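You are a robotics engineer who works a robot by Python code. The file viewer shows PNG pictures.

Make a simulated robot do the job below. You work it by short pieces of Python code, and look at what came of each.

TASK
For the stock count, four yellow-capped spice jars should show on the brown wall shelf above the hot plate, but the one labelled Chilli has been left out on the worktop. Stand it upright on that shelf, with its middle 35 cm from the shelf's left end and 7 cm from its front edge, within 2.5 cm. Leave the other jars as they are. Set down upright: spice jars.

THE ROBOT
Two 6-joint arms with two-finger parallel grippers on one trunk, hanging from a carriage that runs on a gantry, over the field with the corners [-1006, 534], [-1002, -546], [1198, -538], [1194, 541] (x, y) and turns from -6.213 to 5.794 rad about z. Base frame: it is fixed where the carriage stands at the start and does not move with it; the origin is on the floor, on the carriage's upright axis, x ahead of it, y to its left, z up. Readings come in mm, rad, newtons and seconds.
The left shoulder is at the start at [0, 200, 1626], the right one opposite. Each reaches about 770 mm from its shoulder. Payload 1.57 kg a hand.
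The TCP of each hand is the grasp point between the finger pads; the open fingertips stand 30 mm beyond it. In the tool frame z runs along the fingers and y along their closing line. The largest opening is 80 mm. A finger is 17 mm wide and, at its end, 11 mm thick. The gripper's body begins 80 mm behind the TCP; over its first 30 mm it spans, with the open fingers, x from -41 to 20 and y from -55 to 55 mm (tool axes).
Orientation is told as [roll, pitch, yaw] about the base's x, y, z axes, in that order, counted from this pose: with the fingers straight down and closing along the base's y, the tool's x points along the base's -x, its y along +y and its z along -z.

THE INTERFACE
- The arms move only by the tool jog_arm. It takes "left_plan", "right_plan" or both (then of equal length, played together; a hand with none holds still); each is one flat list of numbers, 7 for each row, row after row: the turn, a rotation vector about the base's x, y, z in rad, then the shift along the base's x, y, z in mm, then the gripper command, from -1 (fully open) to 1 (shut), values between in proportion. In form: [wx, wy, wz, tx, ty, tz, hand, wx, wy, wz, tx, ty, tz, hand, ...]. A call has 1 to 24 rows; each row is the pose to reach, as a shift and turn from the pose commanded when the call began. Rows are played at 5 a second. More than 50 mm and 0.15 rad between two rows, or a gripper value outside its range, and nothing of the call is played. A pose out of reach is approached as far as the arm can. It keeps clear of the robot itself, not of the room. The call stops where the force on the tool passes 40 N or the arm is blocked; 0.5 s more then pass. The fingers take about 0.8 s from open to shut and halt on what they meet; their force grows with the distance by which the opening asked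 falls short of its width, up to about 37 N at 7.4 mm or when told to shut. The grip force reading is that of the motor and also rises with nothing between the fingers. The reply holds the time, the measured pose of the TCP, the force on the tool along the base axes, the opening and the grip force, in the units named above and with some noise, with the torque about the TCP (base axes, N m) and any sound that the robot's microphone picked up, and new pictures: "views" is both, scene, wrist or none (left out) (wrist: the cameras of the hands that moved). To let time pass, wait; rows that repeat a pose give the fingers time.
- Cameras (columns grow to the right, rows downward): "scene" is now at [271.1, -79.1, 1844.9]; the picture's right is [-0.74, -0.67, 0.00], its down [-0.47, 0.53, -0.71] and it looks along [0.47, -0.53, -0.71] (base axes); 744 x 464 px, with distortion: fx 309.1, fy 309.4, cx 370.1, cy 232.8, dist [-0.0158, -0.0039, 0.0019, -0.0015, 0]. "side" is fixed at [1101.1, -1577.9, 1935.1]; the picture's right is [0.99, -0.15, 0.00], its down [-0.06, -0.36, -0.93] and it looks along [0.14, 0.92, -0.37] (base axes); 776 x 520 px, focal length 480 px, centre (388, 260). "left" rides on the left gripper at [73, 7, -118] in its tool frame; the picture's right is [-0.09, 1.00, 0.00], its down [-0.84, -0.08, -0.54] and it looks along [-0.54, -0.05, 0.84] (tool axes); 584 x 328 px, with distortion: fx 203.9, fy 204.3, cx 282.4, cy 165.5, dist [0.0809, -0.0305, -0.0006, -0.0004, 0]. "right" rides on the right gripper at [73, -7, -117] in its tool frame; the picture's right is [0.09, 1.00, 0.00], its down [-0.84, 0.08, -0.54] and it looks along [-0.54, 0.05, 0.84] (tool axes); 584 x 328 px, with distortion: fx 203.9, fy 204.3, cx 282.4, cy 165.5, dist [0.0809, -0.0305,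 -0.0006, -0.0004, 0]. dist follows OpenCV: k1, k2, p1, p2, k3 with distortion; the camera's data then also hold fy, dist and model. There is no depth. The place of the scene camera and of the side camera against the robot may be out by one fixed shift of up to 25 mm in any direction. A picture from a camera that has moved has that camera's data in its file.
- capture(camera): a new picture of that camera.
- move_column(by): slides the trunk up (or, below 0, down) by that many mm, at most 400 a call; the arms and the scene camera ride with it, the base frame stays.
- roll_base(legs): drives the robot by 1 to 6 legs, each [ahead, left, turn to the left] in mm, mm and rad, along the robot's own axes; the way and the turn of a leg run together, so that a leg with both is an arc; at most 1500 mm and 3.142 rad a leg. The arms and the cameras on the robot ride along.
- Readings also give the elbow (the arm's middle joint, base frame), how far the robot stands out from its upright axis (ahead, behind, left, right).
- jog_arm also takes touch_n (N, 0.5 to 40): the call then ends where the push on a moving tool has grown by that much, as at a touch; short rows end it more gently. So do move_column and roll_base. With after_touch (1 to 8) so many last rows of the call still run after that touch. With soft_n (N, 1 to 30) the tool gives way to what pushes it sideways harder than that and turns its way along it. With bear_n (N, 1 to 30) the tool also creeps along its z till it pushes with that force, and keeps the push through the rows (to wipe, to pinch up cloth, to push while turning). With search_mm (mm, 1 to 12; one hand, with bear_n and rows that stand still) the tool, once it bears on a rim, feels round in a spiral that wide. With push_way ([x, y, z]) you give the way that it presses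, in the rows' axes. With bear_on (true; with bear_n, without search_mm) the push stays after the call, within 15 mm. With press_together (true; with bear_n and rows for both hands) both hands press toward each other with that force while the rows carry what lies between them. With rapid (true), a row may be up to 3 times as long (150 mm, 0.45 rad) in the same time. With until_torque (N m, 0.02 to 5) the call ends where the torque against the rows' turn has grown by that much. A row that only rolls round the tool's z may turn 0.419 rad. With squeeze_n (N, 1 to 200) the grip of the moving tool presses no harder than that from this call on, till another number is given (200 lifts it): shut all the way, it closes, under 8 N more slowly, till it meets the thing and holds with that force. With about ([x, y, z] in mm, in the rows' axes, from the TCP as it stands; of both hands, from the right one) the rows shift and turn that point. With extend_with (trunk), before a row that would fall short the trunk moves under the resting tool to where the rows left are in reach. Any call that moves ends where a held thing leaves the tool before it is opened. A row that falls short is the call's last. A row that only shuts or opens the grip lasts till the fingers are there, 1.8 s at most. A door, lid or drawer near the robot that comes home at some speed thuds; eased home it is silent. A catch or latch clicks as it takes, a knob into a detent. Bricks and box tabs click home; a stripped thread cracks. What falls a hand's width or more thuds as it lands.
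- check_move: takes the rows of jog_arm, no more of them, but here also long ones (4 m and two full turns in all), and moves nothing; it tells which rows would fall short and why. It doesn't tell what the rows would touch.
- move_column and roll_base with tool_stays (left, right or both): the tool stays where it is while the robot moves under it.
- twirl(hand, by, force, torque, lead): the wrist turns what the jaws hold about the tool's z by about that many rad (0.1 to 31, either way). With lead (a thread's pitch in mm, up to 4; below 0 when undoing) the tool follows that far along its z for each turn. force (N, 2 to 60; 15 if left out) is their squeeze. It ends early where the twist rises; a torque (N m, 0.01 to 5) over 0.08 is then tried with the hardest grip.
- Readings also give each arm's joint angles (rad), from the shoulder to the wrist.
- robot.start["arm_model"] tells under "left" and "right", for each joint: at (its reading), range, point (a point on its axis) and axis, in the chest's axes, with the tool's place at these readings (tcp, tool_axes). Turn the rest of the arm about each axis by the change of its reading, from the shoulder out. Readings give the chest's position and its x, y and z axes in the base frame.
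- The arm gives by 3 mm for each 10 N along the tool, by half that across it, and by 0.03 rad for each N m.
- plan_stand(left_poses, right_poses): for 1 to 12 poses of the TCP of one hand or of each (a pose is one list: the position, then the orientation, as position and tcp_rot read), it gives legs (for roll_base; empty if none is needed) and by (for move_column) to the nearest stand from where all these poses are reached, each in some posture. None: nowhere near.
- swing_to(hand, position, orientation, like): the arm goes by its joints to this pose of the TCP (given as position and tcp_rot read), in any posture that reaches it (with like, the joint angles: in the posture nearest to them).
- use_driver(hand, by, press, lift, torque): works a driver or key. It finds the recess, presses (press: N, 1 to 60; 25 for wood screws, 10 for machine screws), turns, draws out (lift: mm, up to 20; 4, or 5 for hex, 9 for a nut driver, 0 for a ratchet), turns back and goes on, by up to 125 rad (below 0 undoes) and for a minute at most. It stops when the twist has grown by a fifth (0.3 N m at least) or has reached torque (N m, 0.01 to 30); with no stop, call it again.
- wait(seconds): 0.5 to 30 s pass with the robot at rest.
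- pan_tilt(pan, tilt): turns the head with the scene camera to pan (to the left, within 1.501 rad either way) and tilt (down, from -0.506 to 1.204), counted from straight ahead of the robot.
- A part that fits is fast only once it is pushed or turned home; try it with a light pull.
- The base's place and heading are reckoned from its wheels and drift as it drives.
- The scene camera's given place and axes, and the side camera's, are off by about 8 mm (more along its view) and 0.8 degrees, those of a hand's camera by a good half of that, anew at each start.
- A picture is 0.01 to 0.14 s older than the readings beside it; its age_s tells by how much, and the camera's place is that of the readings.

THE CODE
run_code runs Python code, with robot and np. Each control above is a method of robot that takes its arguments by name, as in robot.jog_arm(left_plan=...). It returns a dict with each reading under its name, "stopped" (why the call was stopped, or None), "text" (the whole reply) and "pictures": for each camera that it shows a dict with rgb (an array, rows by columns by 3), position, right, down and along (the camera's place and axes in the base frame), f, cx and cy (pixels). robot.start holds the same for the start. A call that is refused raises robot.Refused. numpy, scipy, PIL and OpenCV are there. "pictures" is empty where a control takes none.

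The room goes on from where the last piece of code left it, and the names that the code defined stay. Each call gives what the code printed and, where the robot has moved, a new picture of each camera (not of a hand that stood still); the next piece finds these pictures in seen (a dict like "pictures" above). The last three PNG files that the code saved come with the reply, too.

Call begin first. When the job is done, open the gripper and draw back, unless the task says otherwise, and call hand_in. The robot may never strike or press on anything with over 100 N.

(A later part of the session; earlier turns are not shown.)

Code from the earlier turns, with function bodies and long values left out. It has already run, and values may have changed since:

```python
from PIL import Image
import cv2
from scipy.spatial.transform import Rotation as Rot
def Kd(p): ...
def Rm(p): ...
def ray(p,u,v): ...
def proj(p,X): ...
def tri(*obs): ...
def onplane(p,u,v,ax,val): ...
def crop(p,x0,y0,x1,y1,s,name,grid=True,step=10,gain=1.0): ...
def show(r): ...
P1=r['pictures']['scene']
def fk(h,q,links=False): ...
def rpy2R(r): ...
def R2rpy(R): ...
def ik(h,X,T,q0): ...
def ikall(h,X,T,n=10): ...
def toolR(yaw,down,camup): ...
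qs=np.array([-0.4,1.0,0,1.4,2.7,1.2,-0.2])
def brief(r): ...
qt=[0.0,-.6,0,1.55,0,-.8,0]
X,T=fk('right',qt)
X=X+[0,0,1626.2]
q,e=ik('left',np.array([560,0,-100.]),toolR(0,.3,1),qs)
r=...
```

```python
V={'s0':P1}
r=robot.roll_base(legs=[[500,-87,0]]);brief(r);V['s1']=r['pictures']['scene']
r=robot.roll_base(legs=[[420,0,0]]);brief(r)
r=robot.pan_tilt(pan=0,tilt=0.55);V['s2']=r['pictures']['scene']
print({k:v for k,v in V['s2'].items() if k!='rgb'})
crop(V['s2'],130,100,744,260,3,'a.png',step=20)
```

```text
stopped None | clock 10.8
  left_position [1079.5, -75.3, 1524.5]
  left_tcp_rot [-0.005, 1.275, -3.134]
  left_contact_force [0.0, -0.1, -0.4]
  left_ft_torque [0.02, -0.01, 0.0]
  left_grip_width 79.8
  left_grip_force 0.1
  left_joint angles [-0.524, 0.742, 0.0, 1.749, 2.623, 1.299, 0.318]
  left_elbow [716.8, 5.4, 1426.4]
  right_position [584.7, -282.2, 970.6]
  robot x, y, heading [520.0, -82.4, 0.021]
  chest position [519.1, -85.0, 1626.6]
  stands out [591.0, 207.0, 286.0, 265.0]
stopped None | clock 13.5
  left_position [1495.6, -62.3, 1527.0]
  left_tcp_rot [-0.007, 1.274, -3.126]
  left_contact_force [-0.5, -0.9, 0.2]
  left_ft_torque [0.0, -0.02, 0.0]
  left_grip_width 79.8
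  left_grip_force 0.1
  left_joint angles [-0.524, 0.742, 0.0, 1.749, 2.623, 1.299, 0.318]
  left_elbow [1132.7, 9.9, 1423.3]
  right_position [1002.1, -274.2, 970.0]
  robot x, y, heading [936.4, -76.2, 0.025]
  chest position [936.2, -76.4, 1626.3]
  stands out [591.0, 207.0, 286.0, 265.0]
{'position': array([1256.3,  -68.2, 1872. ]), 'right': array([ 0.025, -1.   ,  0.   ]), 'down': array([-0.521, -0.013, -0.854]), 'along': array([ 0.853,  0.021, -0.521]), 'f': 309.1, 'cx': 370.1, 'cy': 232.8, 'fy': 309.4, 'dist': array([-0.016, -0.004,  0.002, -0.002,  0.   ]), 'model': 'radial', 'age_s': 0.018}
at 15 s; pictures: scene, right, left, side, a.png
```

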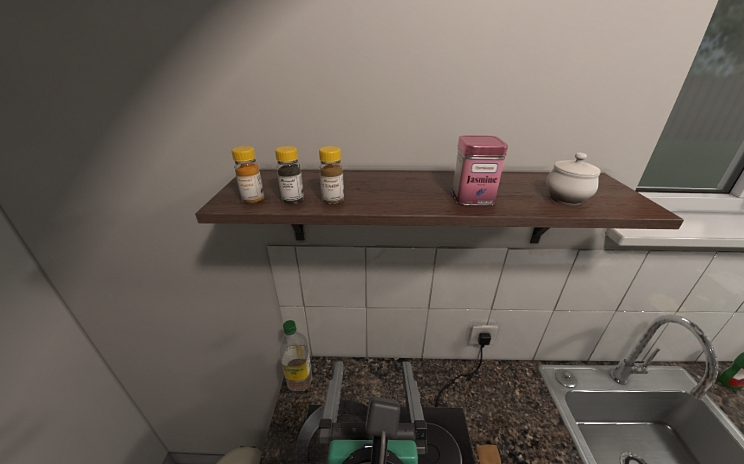

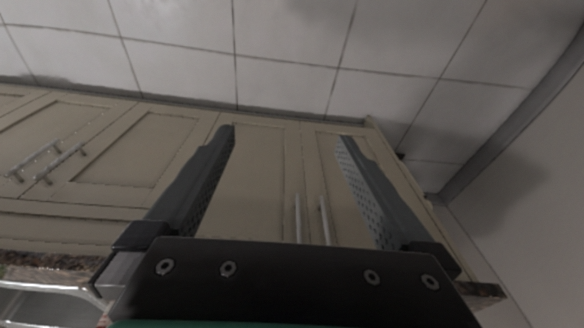

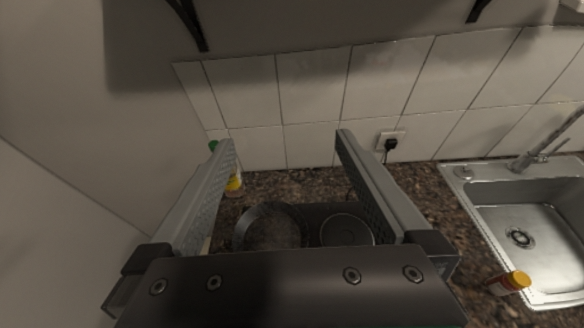

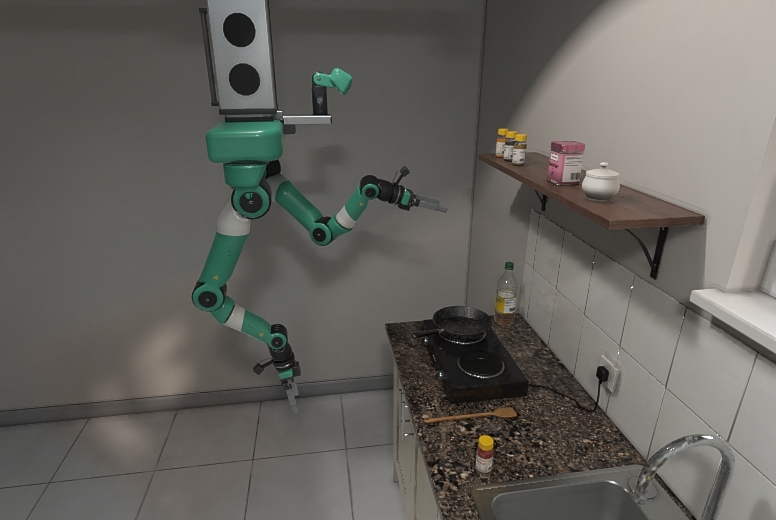

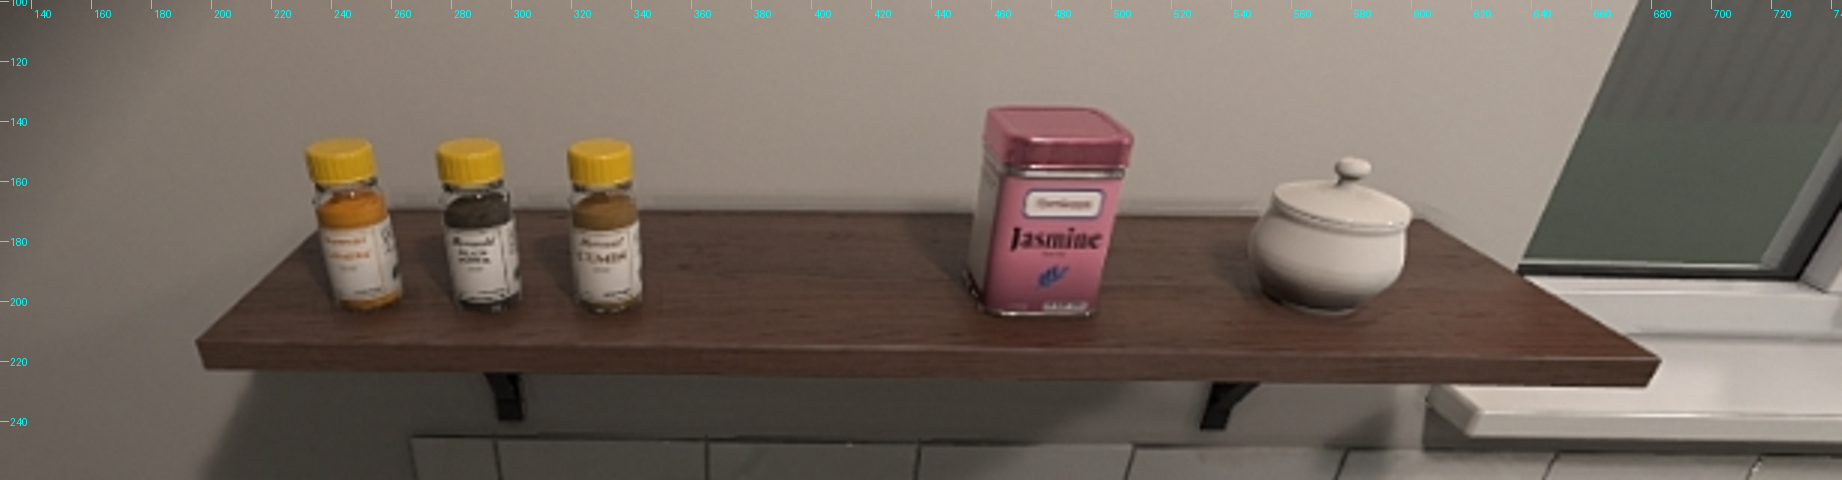

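```python
r=robot.move_column(by=-200);brief(r)
r=robot.pan_tilt(pan=0,tilt=0.55);V['s3']=r['pictures']['scene']
print(V['s3']['position'])
crop(V['s2'],185,135,365,235,8,'a.png')
crop(V['s2'],540,135,700,235,8,'b.png')
```

```text
stopped None | clock 17.8
  left_position [1496.4, -62.8, 1325.7]
  left_tcp_rot [-0.007, 1.274, -3.125]
  left_contact_force [-0.1, 0.2, -0.1]
  left_ft_torque [-0.03, -0.01, -0.02]
  left_grip_width 79.8
  left_grip_force 0.0
  left_joint angles [-0.524, 0.74, 0.0, 1.749, 2.623, 1.297, 0.318]
  left_elbow [1132.9, 11.2, 1225.1]
  right_position [1002.5, -271.9, 770.8]
  robot x, y, heading [935.5, -76.8, 0.025]
  chest position [936.3, -76.4, 1427.6]
  stands out [591.0, 207.0, 286.0, 265.0]
[1256.3  -68.2 1672.6]
at 19 s; pictures: scene, right, left, side, a.png, b.png
```

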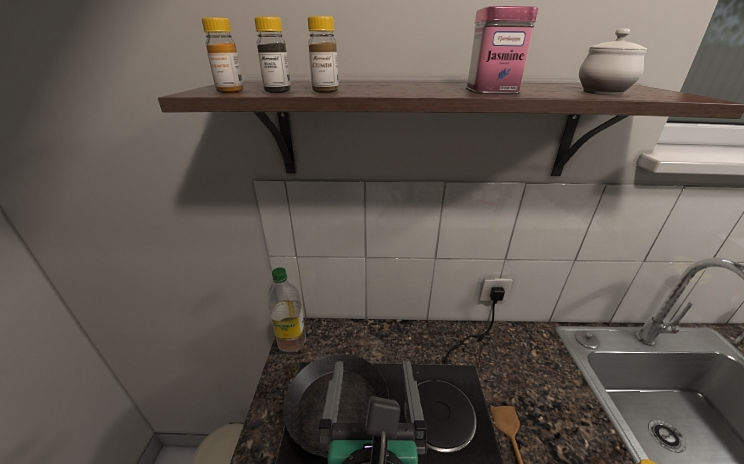

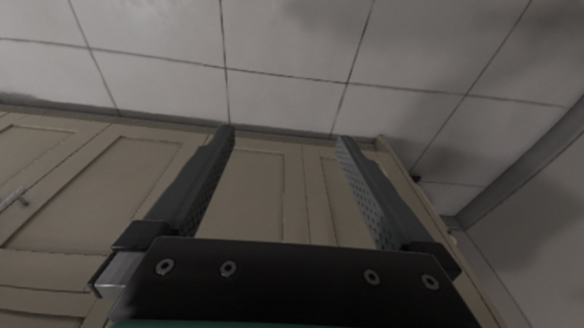

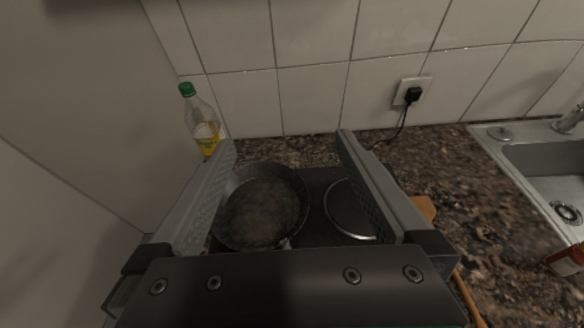

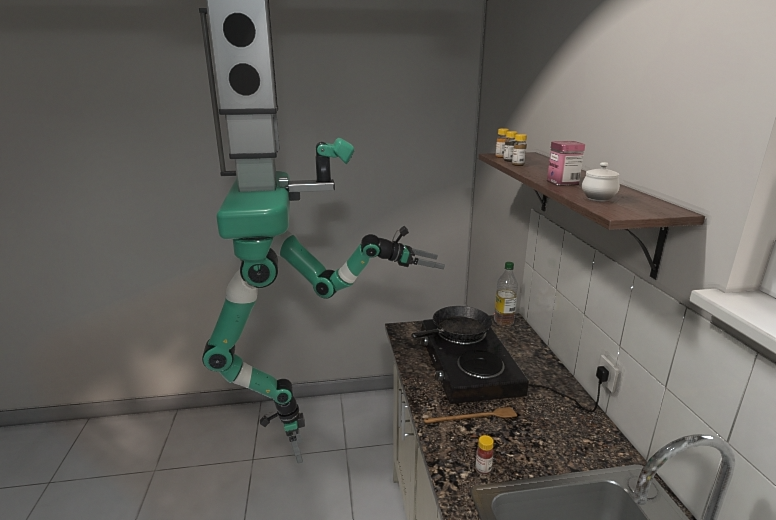

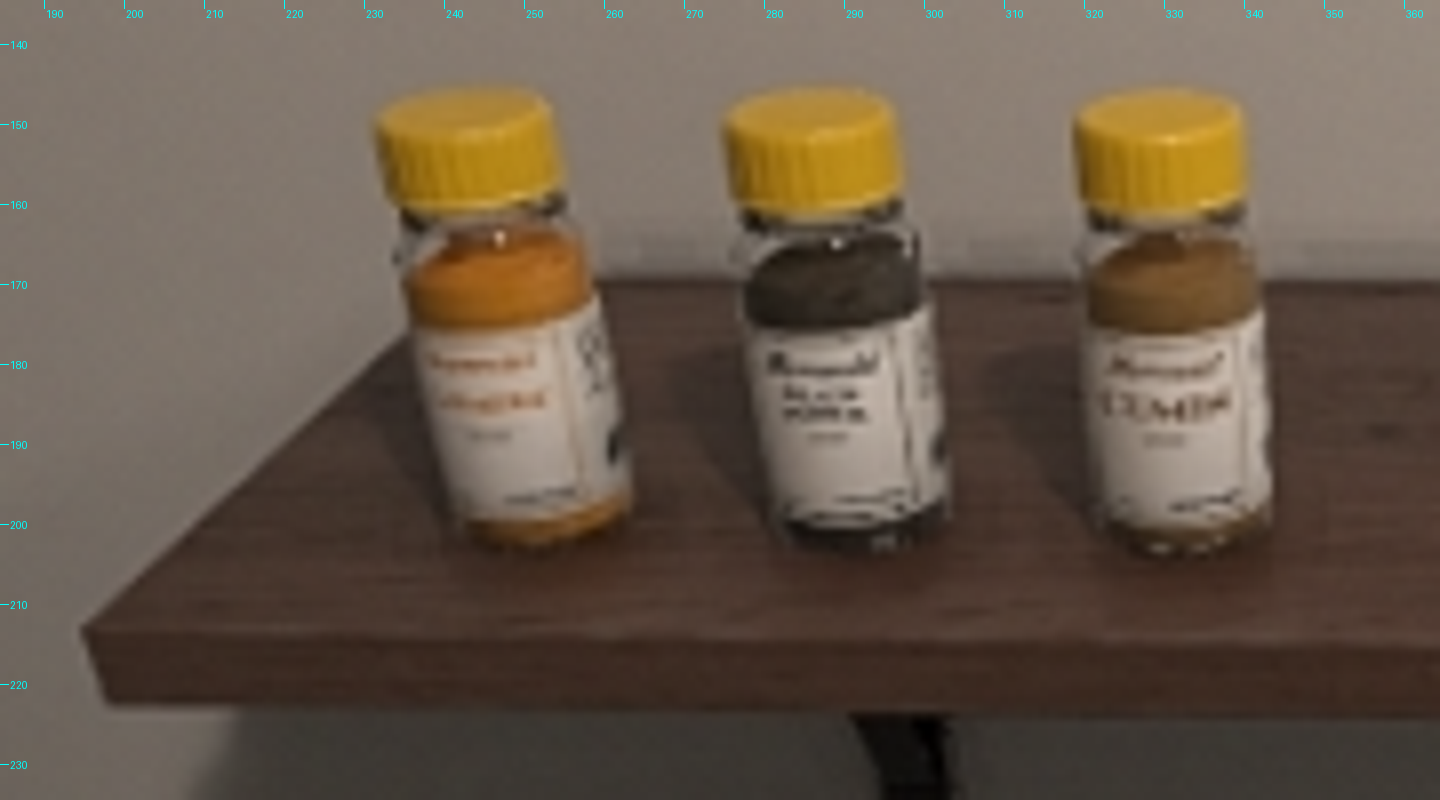

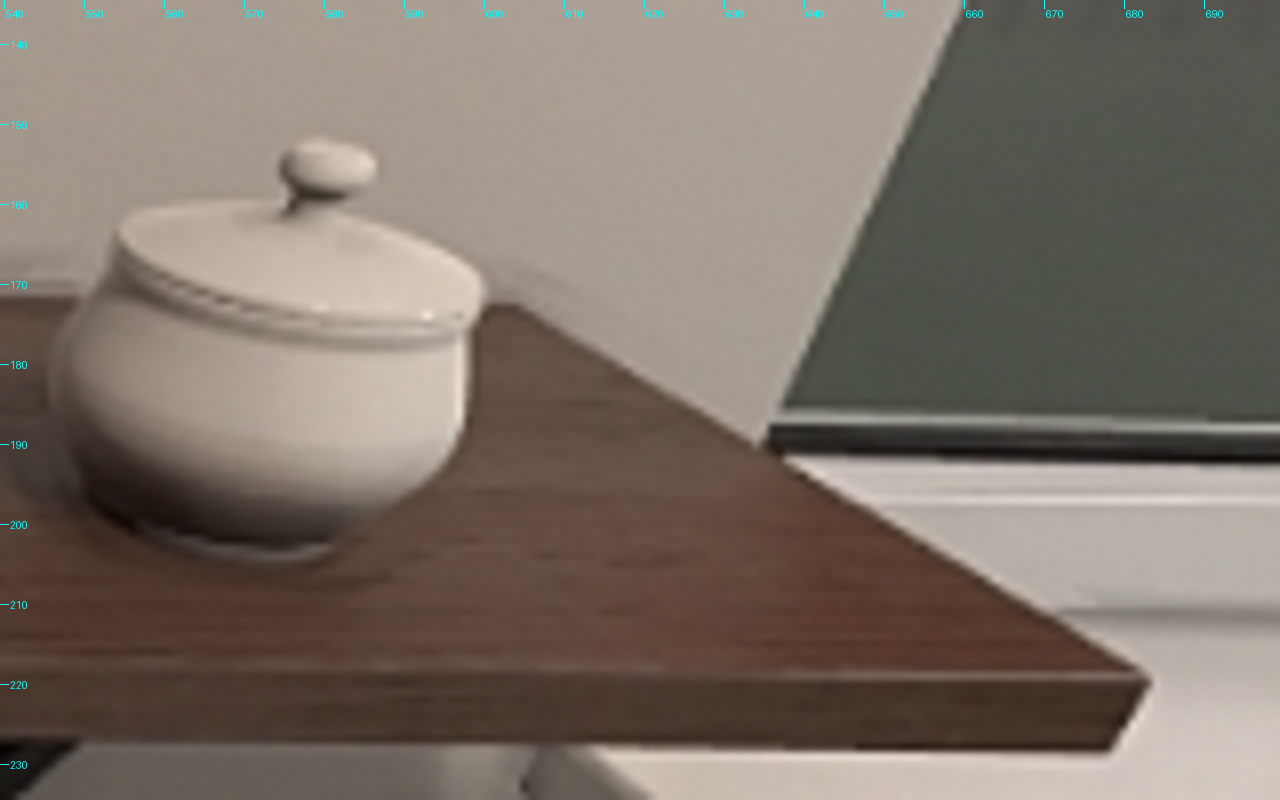

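```python
crop(V['s3'],150,10,350,120,8,'a.png')
crop(V['s3'],570,20,744,130,8,'b.png')
```

```text
at 19 s; pictures: a.png, b.png
```

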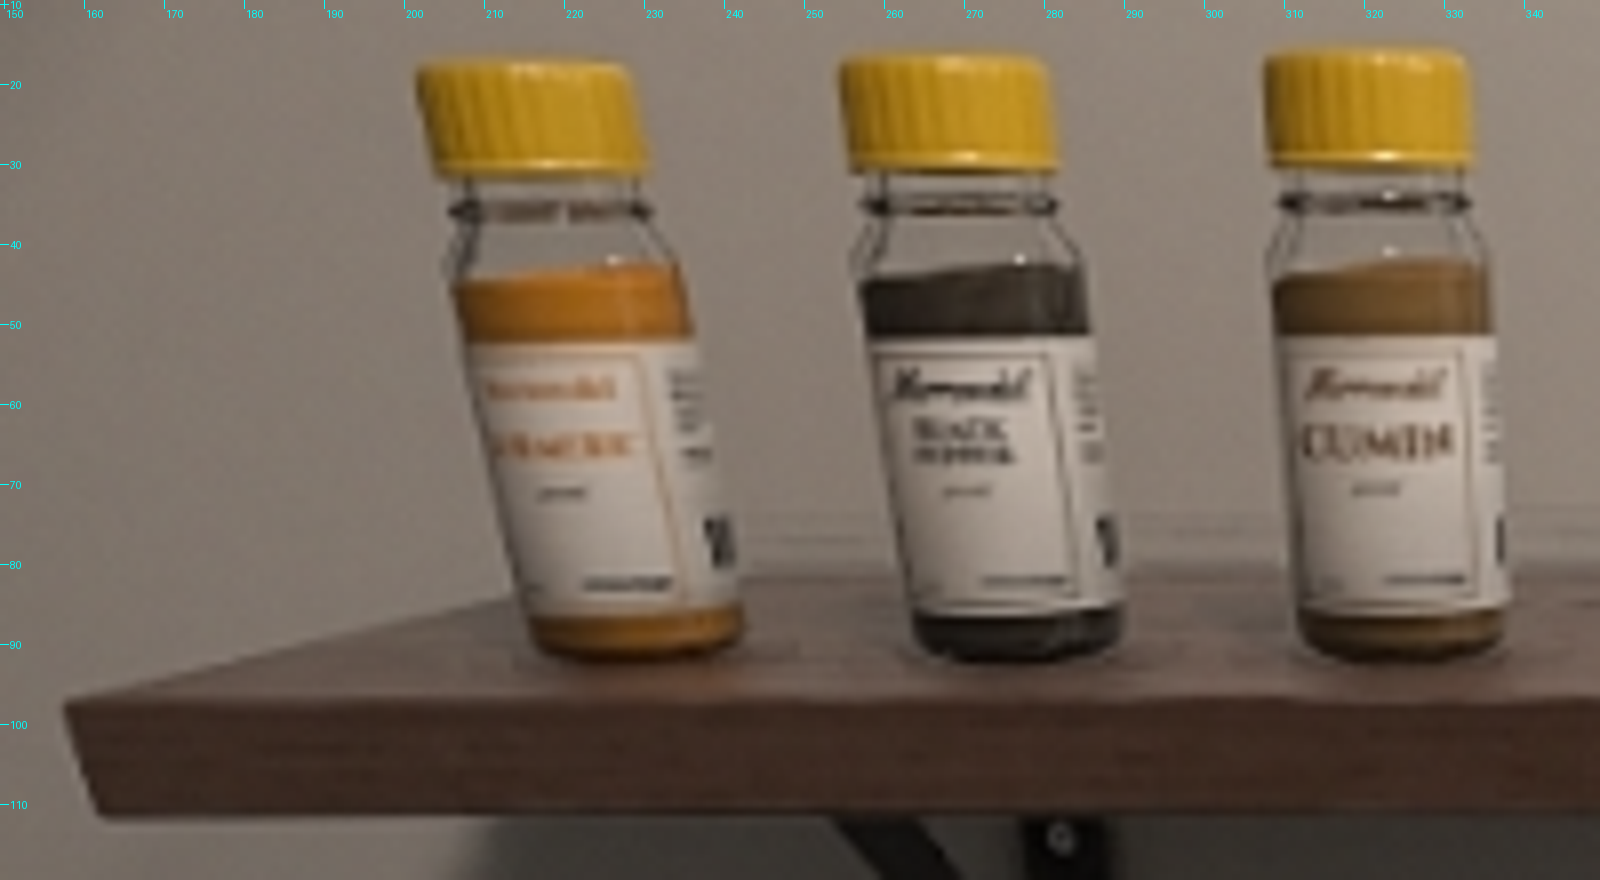

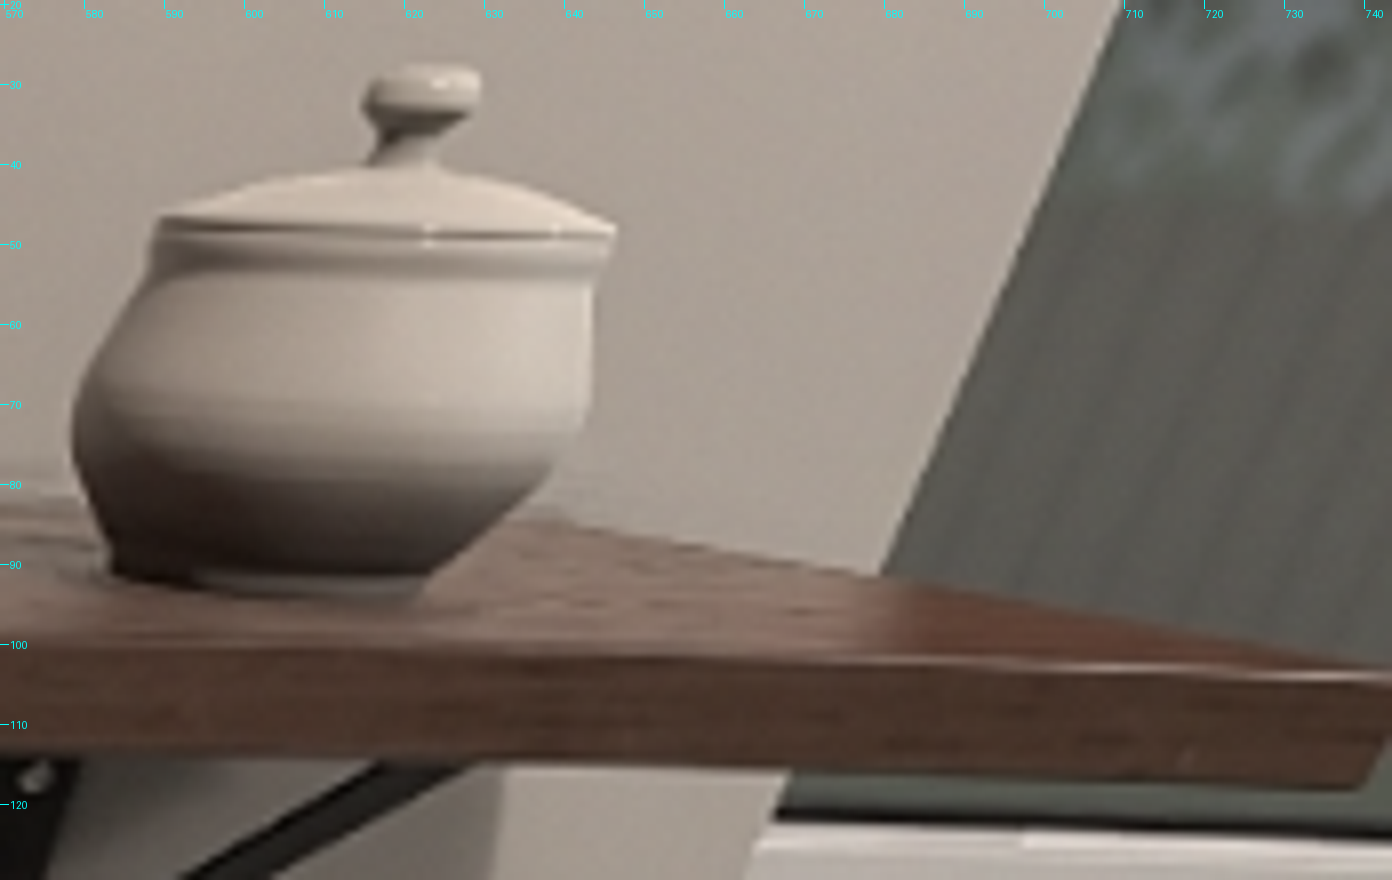

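```python
pts={'FLt':((194.5,213.0),(157.4,97.4)),'FLb':((197.7,222.4),(161.8,111.5)),'FRb':((678.3,228.5),(739.5,118.2)),
'cap1':((242.4,148.8),(214.6,17.9)),'cap2':((285.5,148.8),(267.3,17.0)),'cap3':((329.2,149),(320.3,16.3)),'knob':((580.5,155.2),(622.3,31))}
G={}
for k,(a,b) in pts.items():
    G[k],e=tri((V['s2'],*a),(V['s3'],*b));print(k,G[k],e)
print(np.linalg.norm(G['FRb']-G['FLb']))
for nm,uv in dict(FL=(194.5,213),FR=(683.4,219.3),BR=(603.8,172.3),b1=(252,198.3),b2=(292,198.6),b3=(332.2,199.2),tinL=(459,204),tinR=(495,204.6)).items(): print(nm,onplane(V['s2'],*uv,2,G['FLt'][2]))
r=robot.roll_base(legs=[[-70,-420,-0.025]]);brief(r)
r=robot.pan_tilt(pan=-0.25,tilt=1.0);V['s4']=r['pictures']['scene']
```

```text
FLt [1754.22   269.309 1606.437] [0.3, 0.3]
FLb [1755.575  270.21  1585.619] [0.1, 0.1]
FRb [1756.218 -631.647 1586.499] [0.3, 0.3]
cap1 [1809.444  178.808 1710.277] [0.3, 0.3]
cap2 [1809.837   99.209 1710.489] [0.2, 0.2]
cap3 [1809.087   19.469 1710.772] [0.1, 0.1]
knob [1832.154 -449.671 1698.02 ] [0.2, 0.2]
901.8584662442287
FL [1754.067  269.54  1606.437]
FR [1755.389 -630.754 1606.437]
BR [1996.089 -631.661 1606.437]
b1 [1819.414  184.898 1606.437]
b2 [1819.651  103.463 1606.437]
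b3 [1818.678   22.046 1606.437]
tinL [1803.627 -228.145 1606.437]
tinR [1803.173 -298.202 1606.437]
stopped None | clock 21.6
  left_position [1429.1, -498.9, 1326.3]
  left_tcp_rot [-0.005, 1.273, 3.123]
  left_contact_force [0.5, 0.2, 0.3]
  left_ft_torque [-0.01, 0.0, -0.04]
  left_grip_width 79.8
  left_grip_force 0.0
  left_joint angles [-0.524, 0.74, 0.0, 1.749, 2.623, 1.297, 0.319]
  left_elbow [1066.7, -411.6, 1223.0]
  right_position [927.8, -694.2, 771.5]
  robot x, y, heading [870.1, -496.4, -0.016]
  chest position [868.2, -493.4, 1426.4]
  stands out [591.0, 206.0, 286.0, 265.0]
at 23 s; pictures: scene, right, left, side
```

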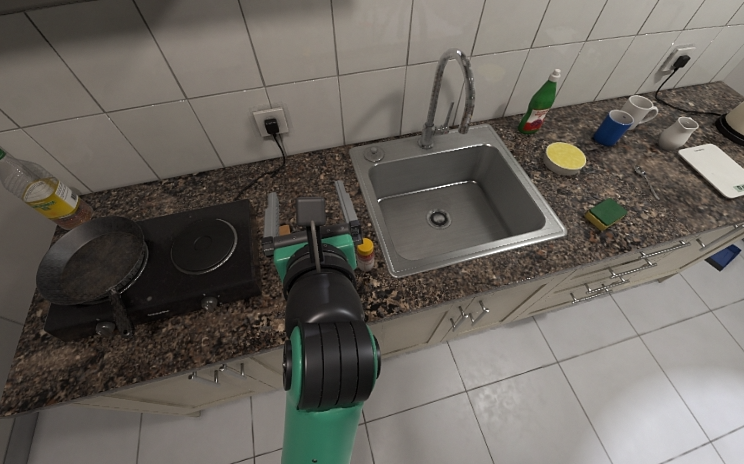

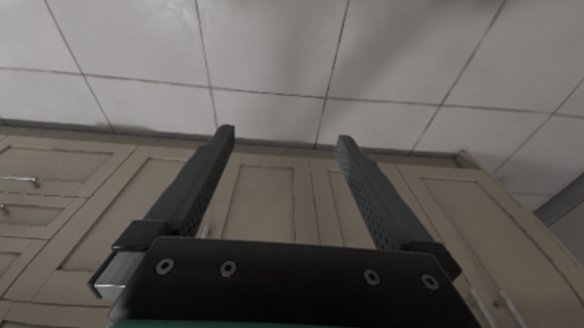

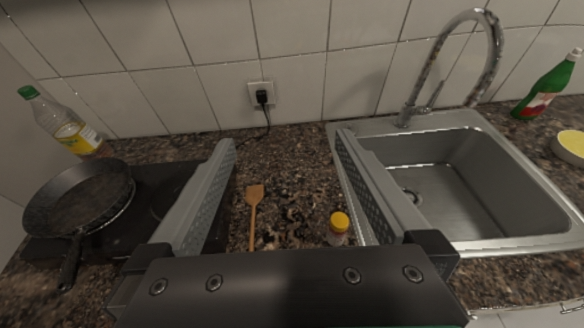

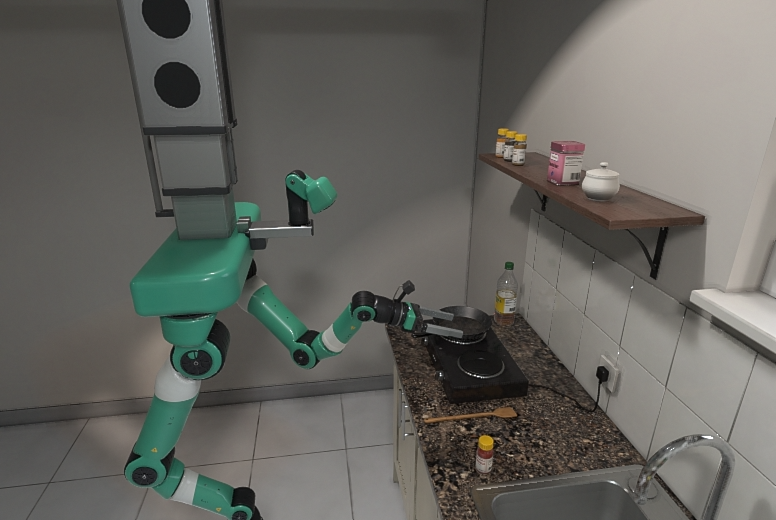

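```python
L={'a':seen['left']}
ST={}
def upd(r):
    ST.update({k:v for k,v in r.items() if k not in('pictures',)});return r
upd(r)
def pose(h='left'): return np.array(ST[h+'_position'],float), rpy2R(ST[h+'_tcp_rot'])
def rows_to(X,T,g,step=30,rstep=.1,h='left',hold=0):
    x0,T0=pose(h)
    d=np.array(X,float)-x0; w=Rot.from_matrix(T@T0.T).as_rotvec() if T is not None else np.zeros(3)
    n=max(1,int(np.ceil(max(np.linalg.norm(d)/step,np.linalg.norm(w)/rstep))))
    rows=[list(w*k/n)+list(d*k/n)+[g] for k in range(1,n+1)]
    rows+= [rows[-1]]*hold
    return [float(v) for r in rows for v in r]
def goto(X,T,g,step=30,rstep=.1,hold=0,**kw):
    r=robot.jog_arm(left_plan=rows_to(X,T,g,step,rstep,hold=hold),**kw);upd(r);return r
def chk(X,T,g=-1):
    r=robot.check_move(left_plan=rows_to(X,T,g));print(r['text'] if isinstance(r,dict) else r)
r=upd(robot.roll_base(legs=[[60,0,0]]))
r=upd(robot.move_column(by=-200));brief(r)
L['b']=robot.capture(camera='left')
print(L['b'].keys())
chk([1420,-600,1090],toolR(0,.3,1))
```

```text
stopped None | clock 27.0
  left_position [1489.2, -501.2, 1127.6]
  left_tcp_rot [-0.005, 1.273, 3.123]
  left_contact_force [-0.7, 0.7, 0.1]
  left_ft_torque [-0.04, 0.02, 0.0]
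  left_grip_width 79.8
  left_grip_force 0.0
  left_joint angles [-0.524, 0.737, 0.0, 1.749, 2.623, 1.292, 0.321]
  left_elbow [1129.0, -410.6, 1028.3]
  right_position [987.3, -694.3, 571.1]
  robot x, y, heading [929.5, -494.4, -0.012]
  chest position [929.5, -495.9, 1229.0]
  stands out [591.0, 206.0, 286.0, 265.0]
dict_keys(['stopped', 'text', 'taken', 'pictures'])
every row is in reach
at 27 s; pictures: scene, right, left, side
```

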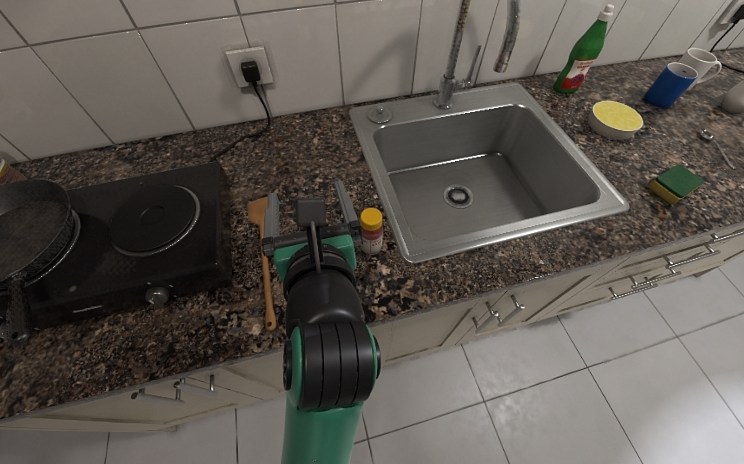

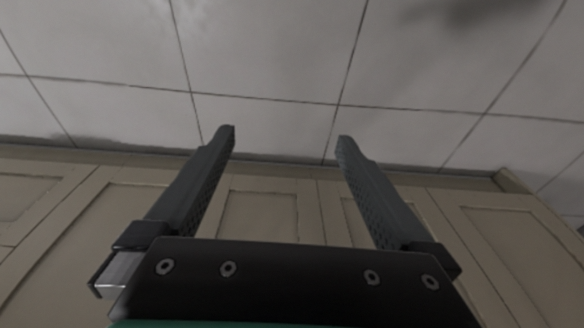

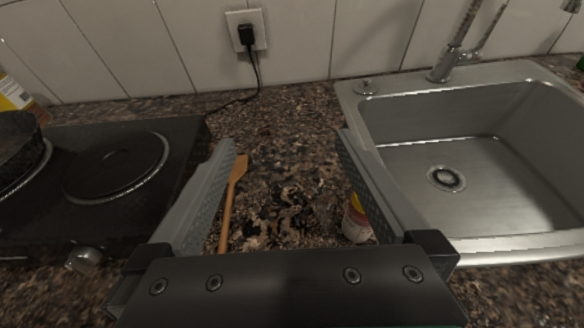

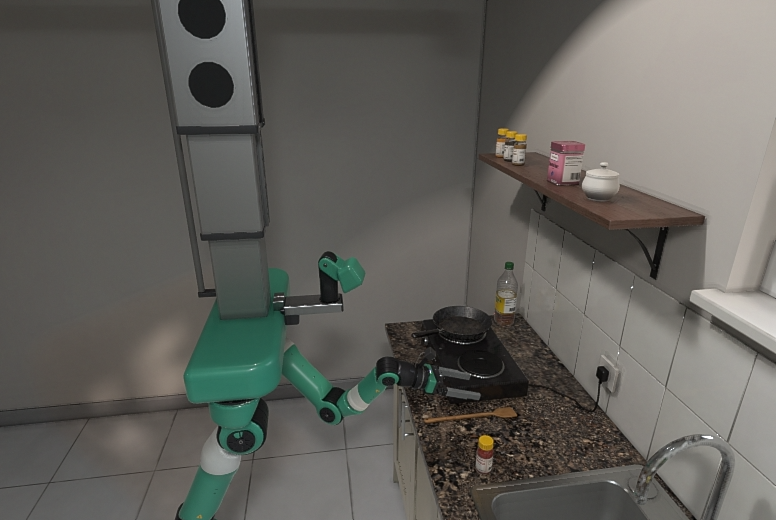

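```python
V['s5']=seen['scene']
r=goto([1440,-600,1090],toolR(0,.3,1),-1,views='wrist');brief(r)
L['c']=robot.capture(camera='left')['pictures']['left']
r=upd(robot.move_column(by=-60))
r=goto([1420,-600,1010],toolR(0,.3,1),-1,views='wrist');brief(r)
L['d']=robot.capture(camera='left')['pictures']['left']
crop(L['c'],240,130,340,260,7,'a.png',gain=1.4)
crop(L['d'],240,70,340,220,7,'b.png',gain=1.4)
```

```text
stopped None | clock 28.4
  left_position [1439.3, -597.1, 1085.0]
  left_tcp_rot [-0.01, 1.273, 3.129]
  left_contact_force [0.3, 0.4, -0.8]
  left_ft_torque [-0.01, -0.01, 0.02]
  left_grip_width 79.8
  left_grip_force 0.0
  left_joint angles [-0.789, 0.707, 0.0, 1.585, 2.339, 1.257, 0.597]
  left_elbow [1086.4, -457.6, 1020.9]
  right_position [987.4, -694.2, 570.6]
  robot x, y, heading [929.5, -494.4, -0.012]
  chest position [929.5, -495.8, 1229.1]
  stands out [543.0, 205.0, 289.0, 265.0]
stopped None | clock 30.5
  left_position [1421.2, -598.4, 1009.3]
  left_tcp_rot [-0.007, 1.272, 3.128]
  left_contact_force [-0.1, 0.8, 0.4]
  left_ft_torque [0.02, 0.0, 0.01]
  left_grip_width 79.8
  left_grip_force 0.1
  left_joint angles [-0.824, 0.646, 0.0, 1.639, 2.311, 1.271, 0.621]
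  left_elbow [1071.0, -448.1, 947.1]
  right_position [988.0, -695.6, 511.0]
  robot x, y, heading [929.5, -494.4, -0.012]
  chest position [929.8, -495.1, 1168.9]
  stands out [524.0, 205.0, 289.0, 265.0]
at 31 s; pictures: scene, right, left, side, a.png, b.png
```

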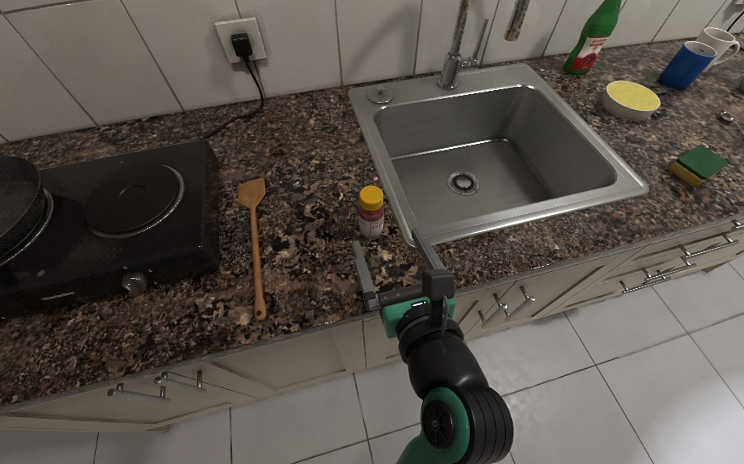

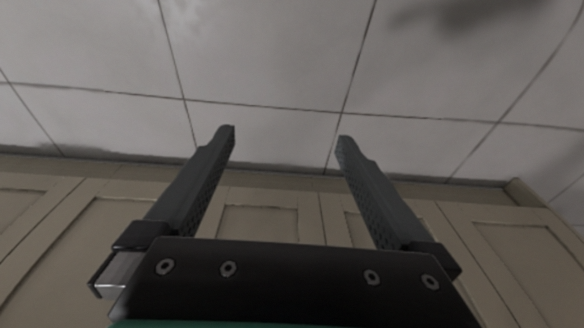

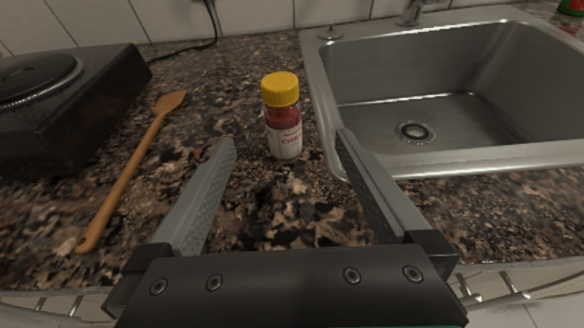

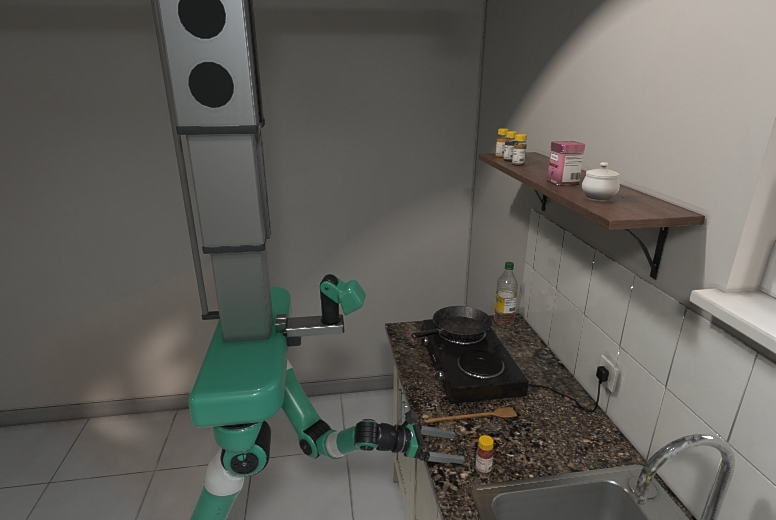

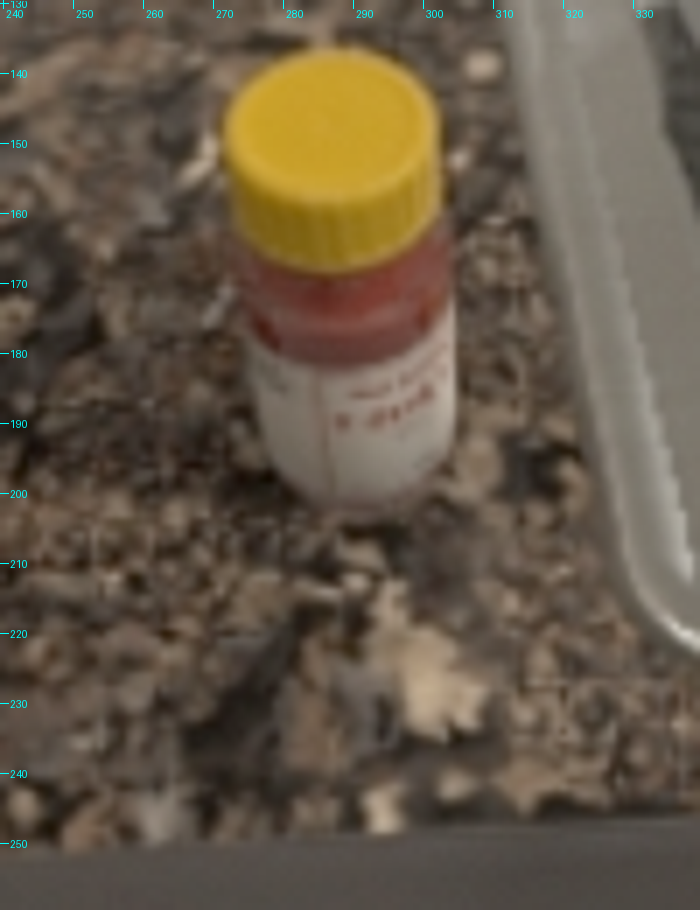

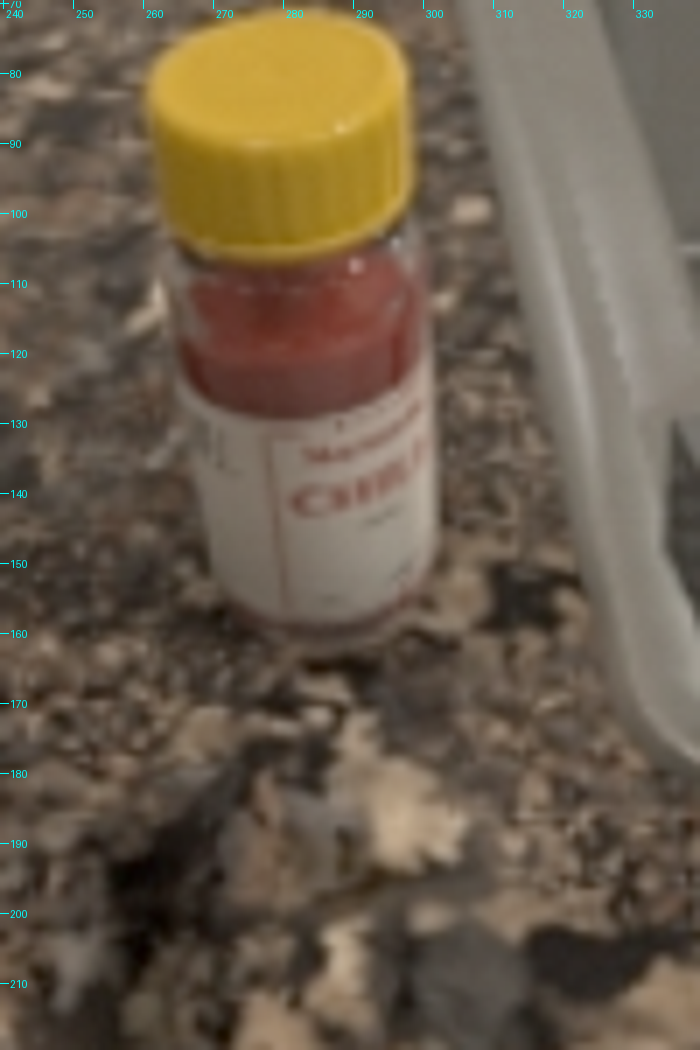

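```python
V['s6']=seen['scene']
cap,e=tri((L['c'],286.8,147.3),(L['d'],279.1,80.3));print('cap',cap,e)
for nm,a,b in [('blob',(308.3,138.8),(306.8,99.3)),('blob2',(294,245),(288.5,207))]: print(nm,tri((L['c'],*a),(L['d'],*b)))
def ymask(p,box):
    x0,y0,x1,y1=box;a=cv2.cvtColor(p['rgb'][y0:y1,x0:x1],cv2.COLOR_RGB2HSV)
    m=((a[...,0]>17)&(a[...,0]<32)&(a[...,1]>150)&(a[...,2]>60)).astype(np.uint8)
    n,lab,st,c=cv2.connectedComponentsWithStats(m);i=1+np.argmax(st[1:,4]);return c[i]+[x0,y0],st[i]
obs=[]
for p,box in [(L['a'],(320,200,360,245)),(L['c'],(260,130,315,175)),(L['d'],(250,65,305,115)),(V['s6'],(350,180,395,215)),(V['s5'],(355,200,390,235))]:
    c,st=ymask(p,box);print(c,st);obs.append((p,*c))
print(tri(*obs[:3]),tri(*obs[1:3]),tri(*obs[1:]),tri(*obs[3:]))
def drawjar(p,c,name,box,s=7,R=22,H=104):
    from PIL import ImageDraw
    crop(p,*box,s,name,gain=1.4);im=Image.open(name);d=ImageDraw.Draw(im)
    t=np.linspace(0,2*np.pi,40)
    for z,rr in((0,R),(H,20.5),(H-19,20.5),(50,R)):
        uv=proj(p,np.c_[c[0]+rr*np.cos(t),c[1]+rr*np.sin(t),np.full(40,c[2]+z)])
        d.line([tuple(v) for v in (uv-box[:2]+.5)*s],fill=(0,255,0))
    im.save(name)
drawjar(L['d'],cap-[0,0,104],'b.png',(240,60,340,180))
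drawjar(L['c'],cap-[0,0,104],'a.png',(240,120,340,220))
```

```text
cap [1529.373 -598.773 1010.677] [0.1, 0.1]
blob (array([1652.444, -639.991,  907.395]), [0.2, 0.2])
blob2 (array([1453.271, -596.348,  888.472]), [0.3, 0.3])
[339.158 220.582] [ 10  11  20  20 323]
[287.161 151.733] [ 11   6  33  32 840]
[279.928  88.423] [  10    5   40   37 1204]
[370.879 197.062] [  9   5  25  25 519]
[370.904 218.078] [  5   7  23  23 437]
(array([1531.934, -598.349, 1000.313]), [0.6, 0.2, 0.5]) (array([1530.983, -598.647, 1001.142]), [0.1, 0.1]) (array([1495.265, -597.002, 1022.317]), [11.2, 3.0, 7.6, 3.8]) (array([1525.223, -603.494,  973.14 ]), [0.1, 0.1])
at 31 s; pictures: b.png, a.png
```

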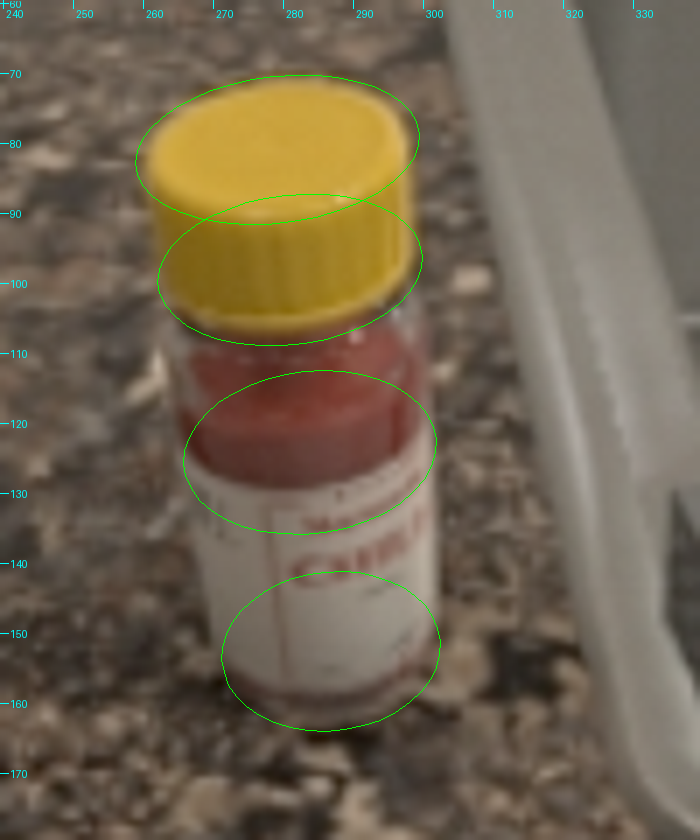

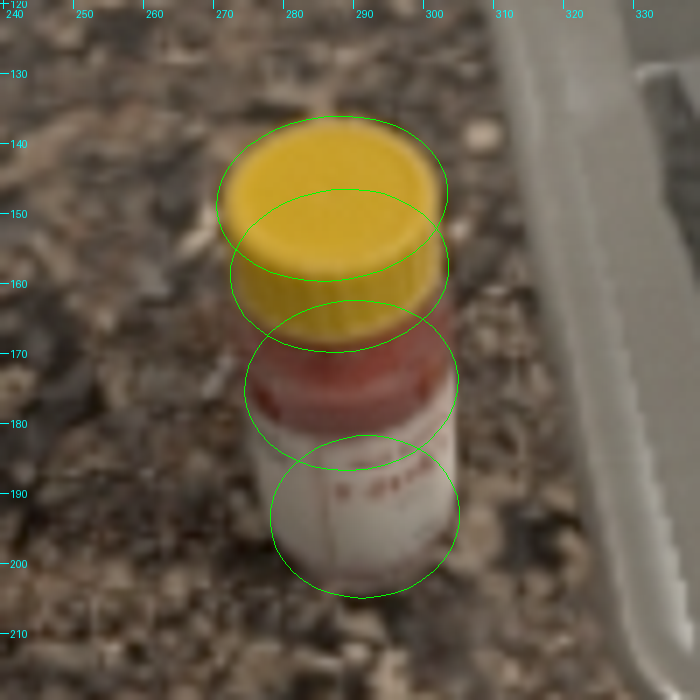

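```python
qs=np.array(ST['left_joint angles'])
ch=np.array([975,-520,1100.])
yaw=0.4;Tg=toolR(yaw,.3,1)
J=np.array([1530,-599,957.])
for X in (J,J-Tg[:,2]*100,J+[0,0,80]):
    q,e=ik('left',X-ch,Tg,qs);print(q,round(e,1),fk('left',q,True)[2][3]+ch,fk('left',q,True)[2][5]+ch)
r=upd(robot.roll_base(legs=[[45,-25,0]],tool_stays='left'));brief(r)
r=upd(robot.move_column(by=-70,tool_stays='left'));brief(r)
pre=J-Tg[:,2]*100+[0,0,10]
print(pre);chk(pre,Tg)
```

```text
[-0.793  1.029  0.     0.899  1.994  1.342  1.106] 0.0 [1169.197 -517.532  972.51 ] [1331.97  -682.729 1023.501]
[-0.978  0.955  0.     1.194  1.926  1.58   0.964] 0.0 [1123.849 -541.522  952.433] [1243.978 -719.931 1053.053]
[-0.793  1.158  0.     0.964  2.027  1.424  0.928] 0.0 [1179.064 -527.548 1009.034] [1331.97  -682.729 1103.5  ]
stopped None | clock 32.5
  left_position [1419.3, -598.8, 1009.5]
  left_tcp_rot [-0.007, 1.272, 3.129]
  left_contact_force [0.2, 0.2, 0.9]
  left_ft_torque [0.0, -0.03, 0.0]
  left_grip_width 79.8
  left_grip_force 0.1
  left_joint angles [-0.869, 0.515, 0.0, 1.899, 2.297, 1.382, 0.545]
  left_elbow [1089.2, -457.9, 922.2]
  right_position [1031.3, -720.0, 511.6]
  robot x, y, heading [972.3, -521.7, -0.008]
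  chest position [973.1, -520.0, 1169.1]
  stands out [479.0, 205.0, 288.0, 265.0]
stopped None | clock 34.5
  left_position [1419.2, -598.8, 1009.4]
  left_tcp_rot [-0.007, 1.272, 3.129]
  left_contact_force [0.7, -0.9, 0.5]
  left_ft_torque [0.02, 0.02, -0.01]
  left_grip_width 79.8
  left_grip_force 0.1
  left_joint angles [-0.869, 0.682, 0.0, 1.957, 2.316, 1.532, 0.379]
  left_elbow [1113.0, -491.0, 886.8]
  right_position [1032.7, -721.5, 440.9]
  robot x, y, heading [972.4, -521.7, -0.008]
  chest position [972.3, -521.4, 1099.9]
  stands out [479.0, 205.0, 289.0, 265.0]
[1442.008 -636.203  996.552]
every row is in reach
at 34 s; pictures: scene, right, side
```

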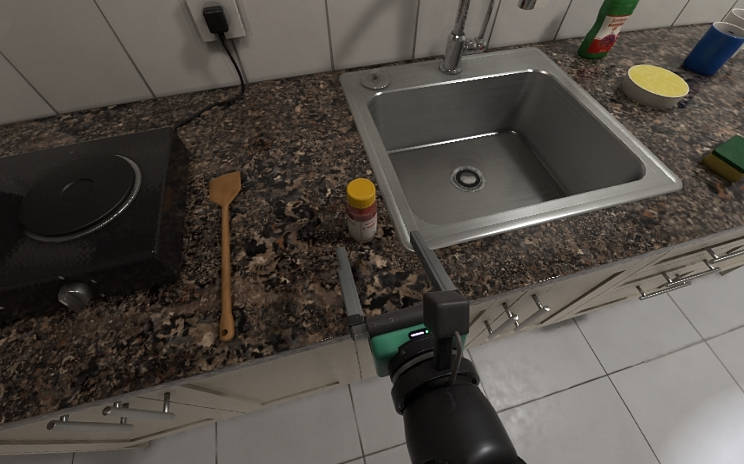

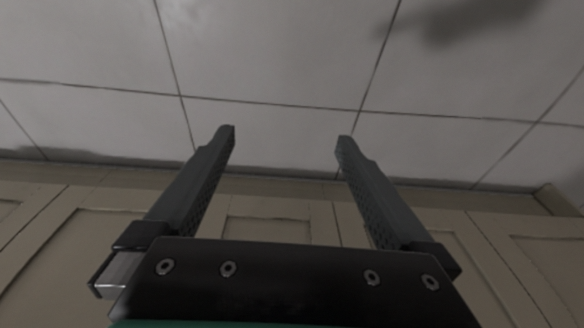

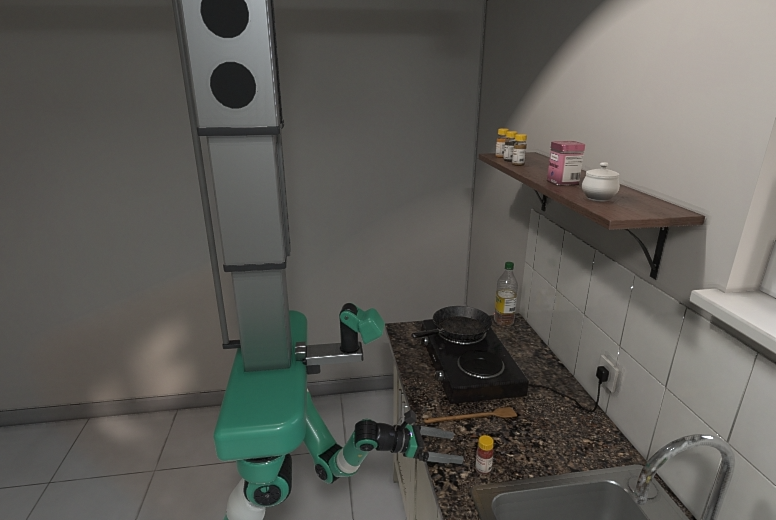

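```python
L['e']=robot.capture(camera='left')['pictures']['left']
r=goto(pre,Tg,-1,step=20,rstep=.07,hold=1);brief(r)
L['f']=robot.capture(camera='left')['pictures']['left']
obs=[]
for k in 'cdef':
    c,st=ymask(L[k],(230,20,350,180));print(c,st);obs.append((L[k],*c))
print(tri(*obs),tri(*obs[2:]))
for o in obs: print(onplane(*o,2,1001))
drawjar(L['f'],[1530,-599,905],'a.png',(230,30,340,180))
```

```text
stopped None | clock 36.4
  left_position [1439.6, -637.0, 995.9]
  left_tcp_rot [-0.01, 1.271, -2.752]
  left_contact_force [-0.7, 0.1, 0.6]
  left_ft_torque [0.01, 0.02, -0.04]
  left_grip_width 79.8
  left_grip_force 0.0
  left_joint angles [-0.97, 0.97, 0.0, 1.204, 1.922, 1.59, 0.937]
  left_elbow [1123.2, -543.9, 955.9]
  right_position [1032.7, -721.5, 440.8]
  robot x, y, heading [972.4, -521.7, -0.008]
  chest position [972.3, -521.4, 1099.9]
  stands out [518.0, 205.0, 288.0, 265.0]
[287.161 151.733] [ 41 116  33  32 840]
[279.928  88.423] [  30   50   40   37 1204]
[279.795  86.943] [  30   49   40   37 1178]
[277.722  81.234] [  26   42   44   40 1421]
(array([1529.237, -598.209, 1002.43 ]), [0.5, 0.7, 1.2, 1.0]) (array([1530.186, -597.456, 1001.851]), [1.0, 1.0])
[1531.117 -598.537 1001.   ]
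[1531.241 -598.745 1001.   ]
[1529.748 -597.496 1001.   ]
[1533.579 -596.028 1001.   ]
at 36 s; pictures: scene, left, side, a.png
```

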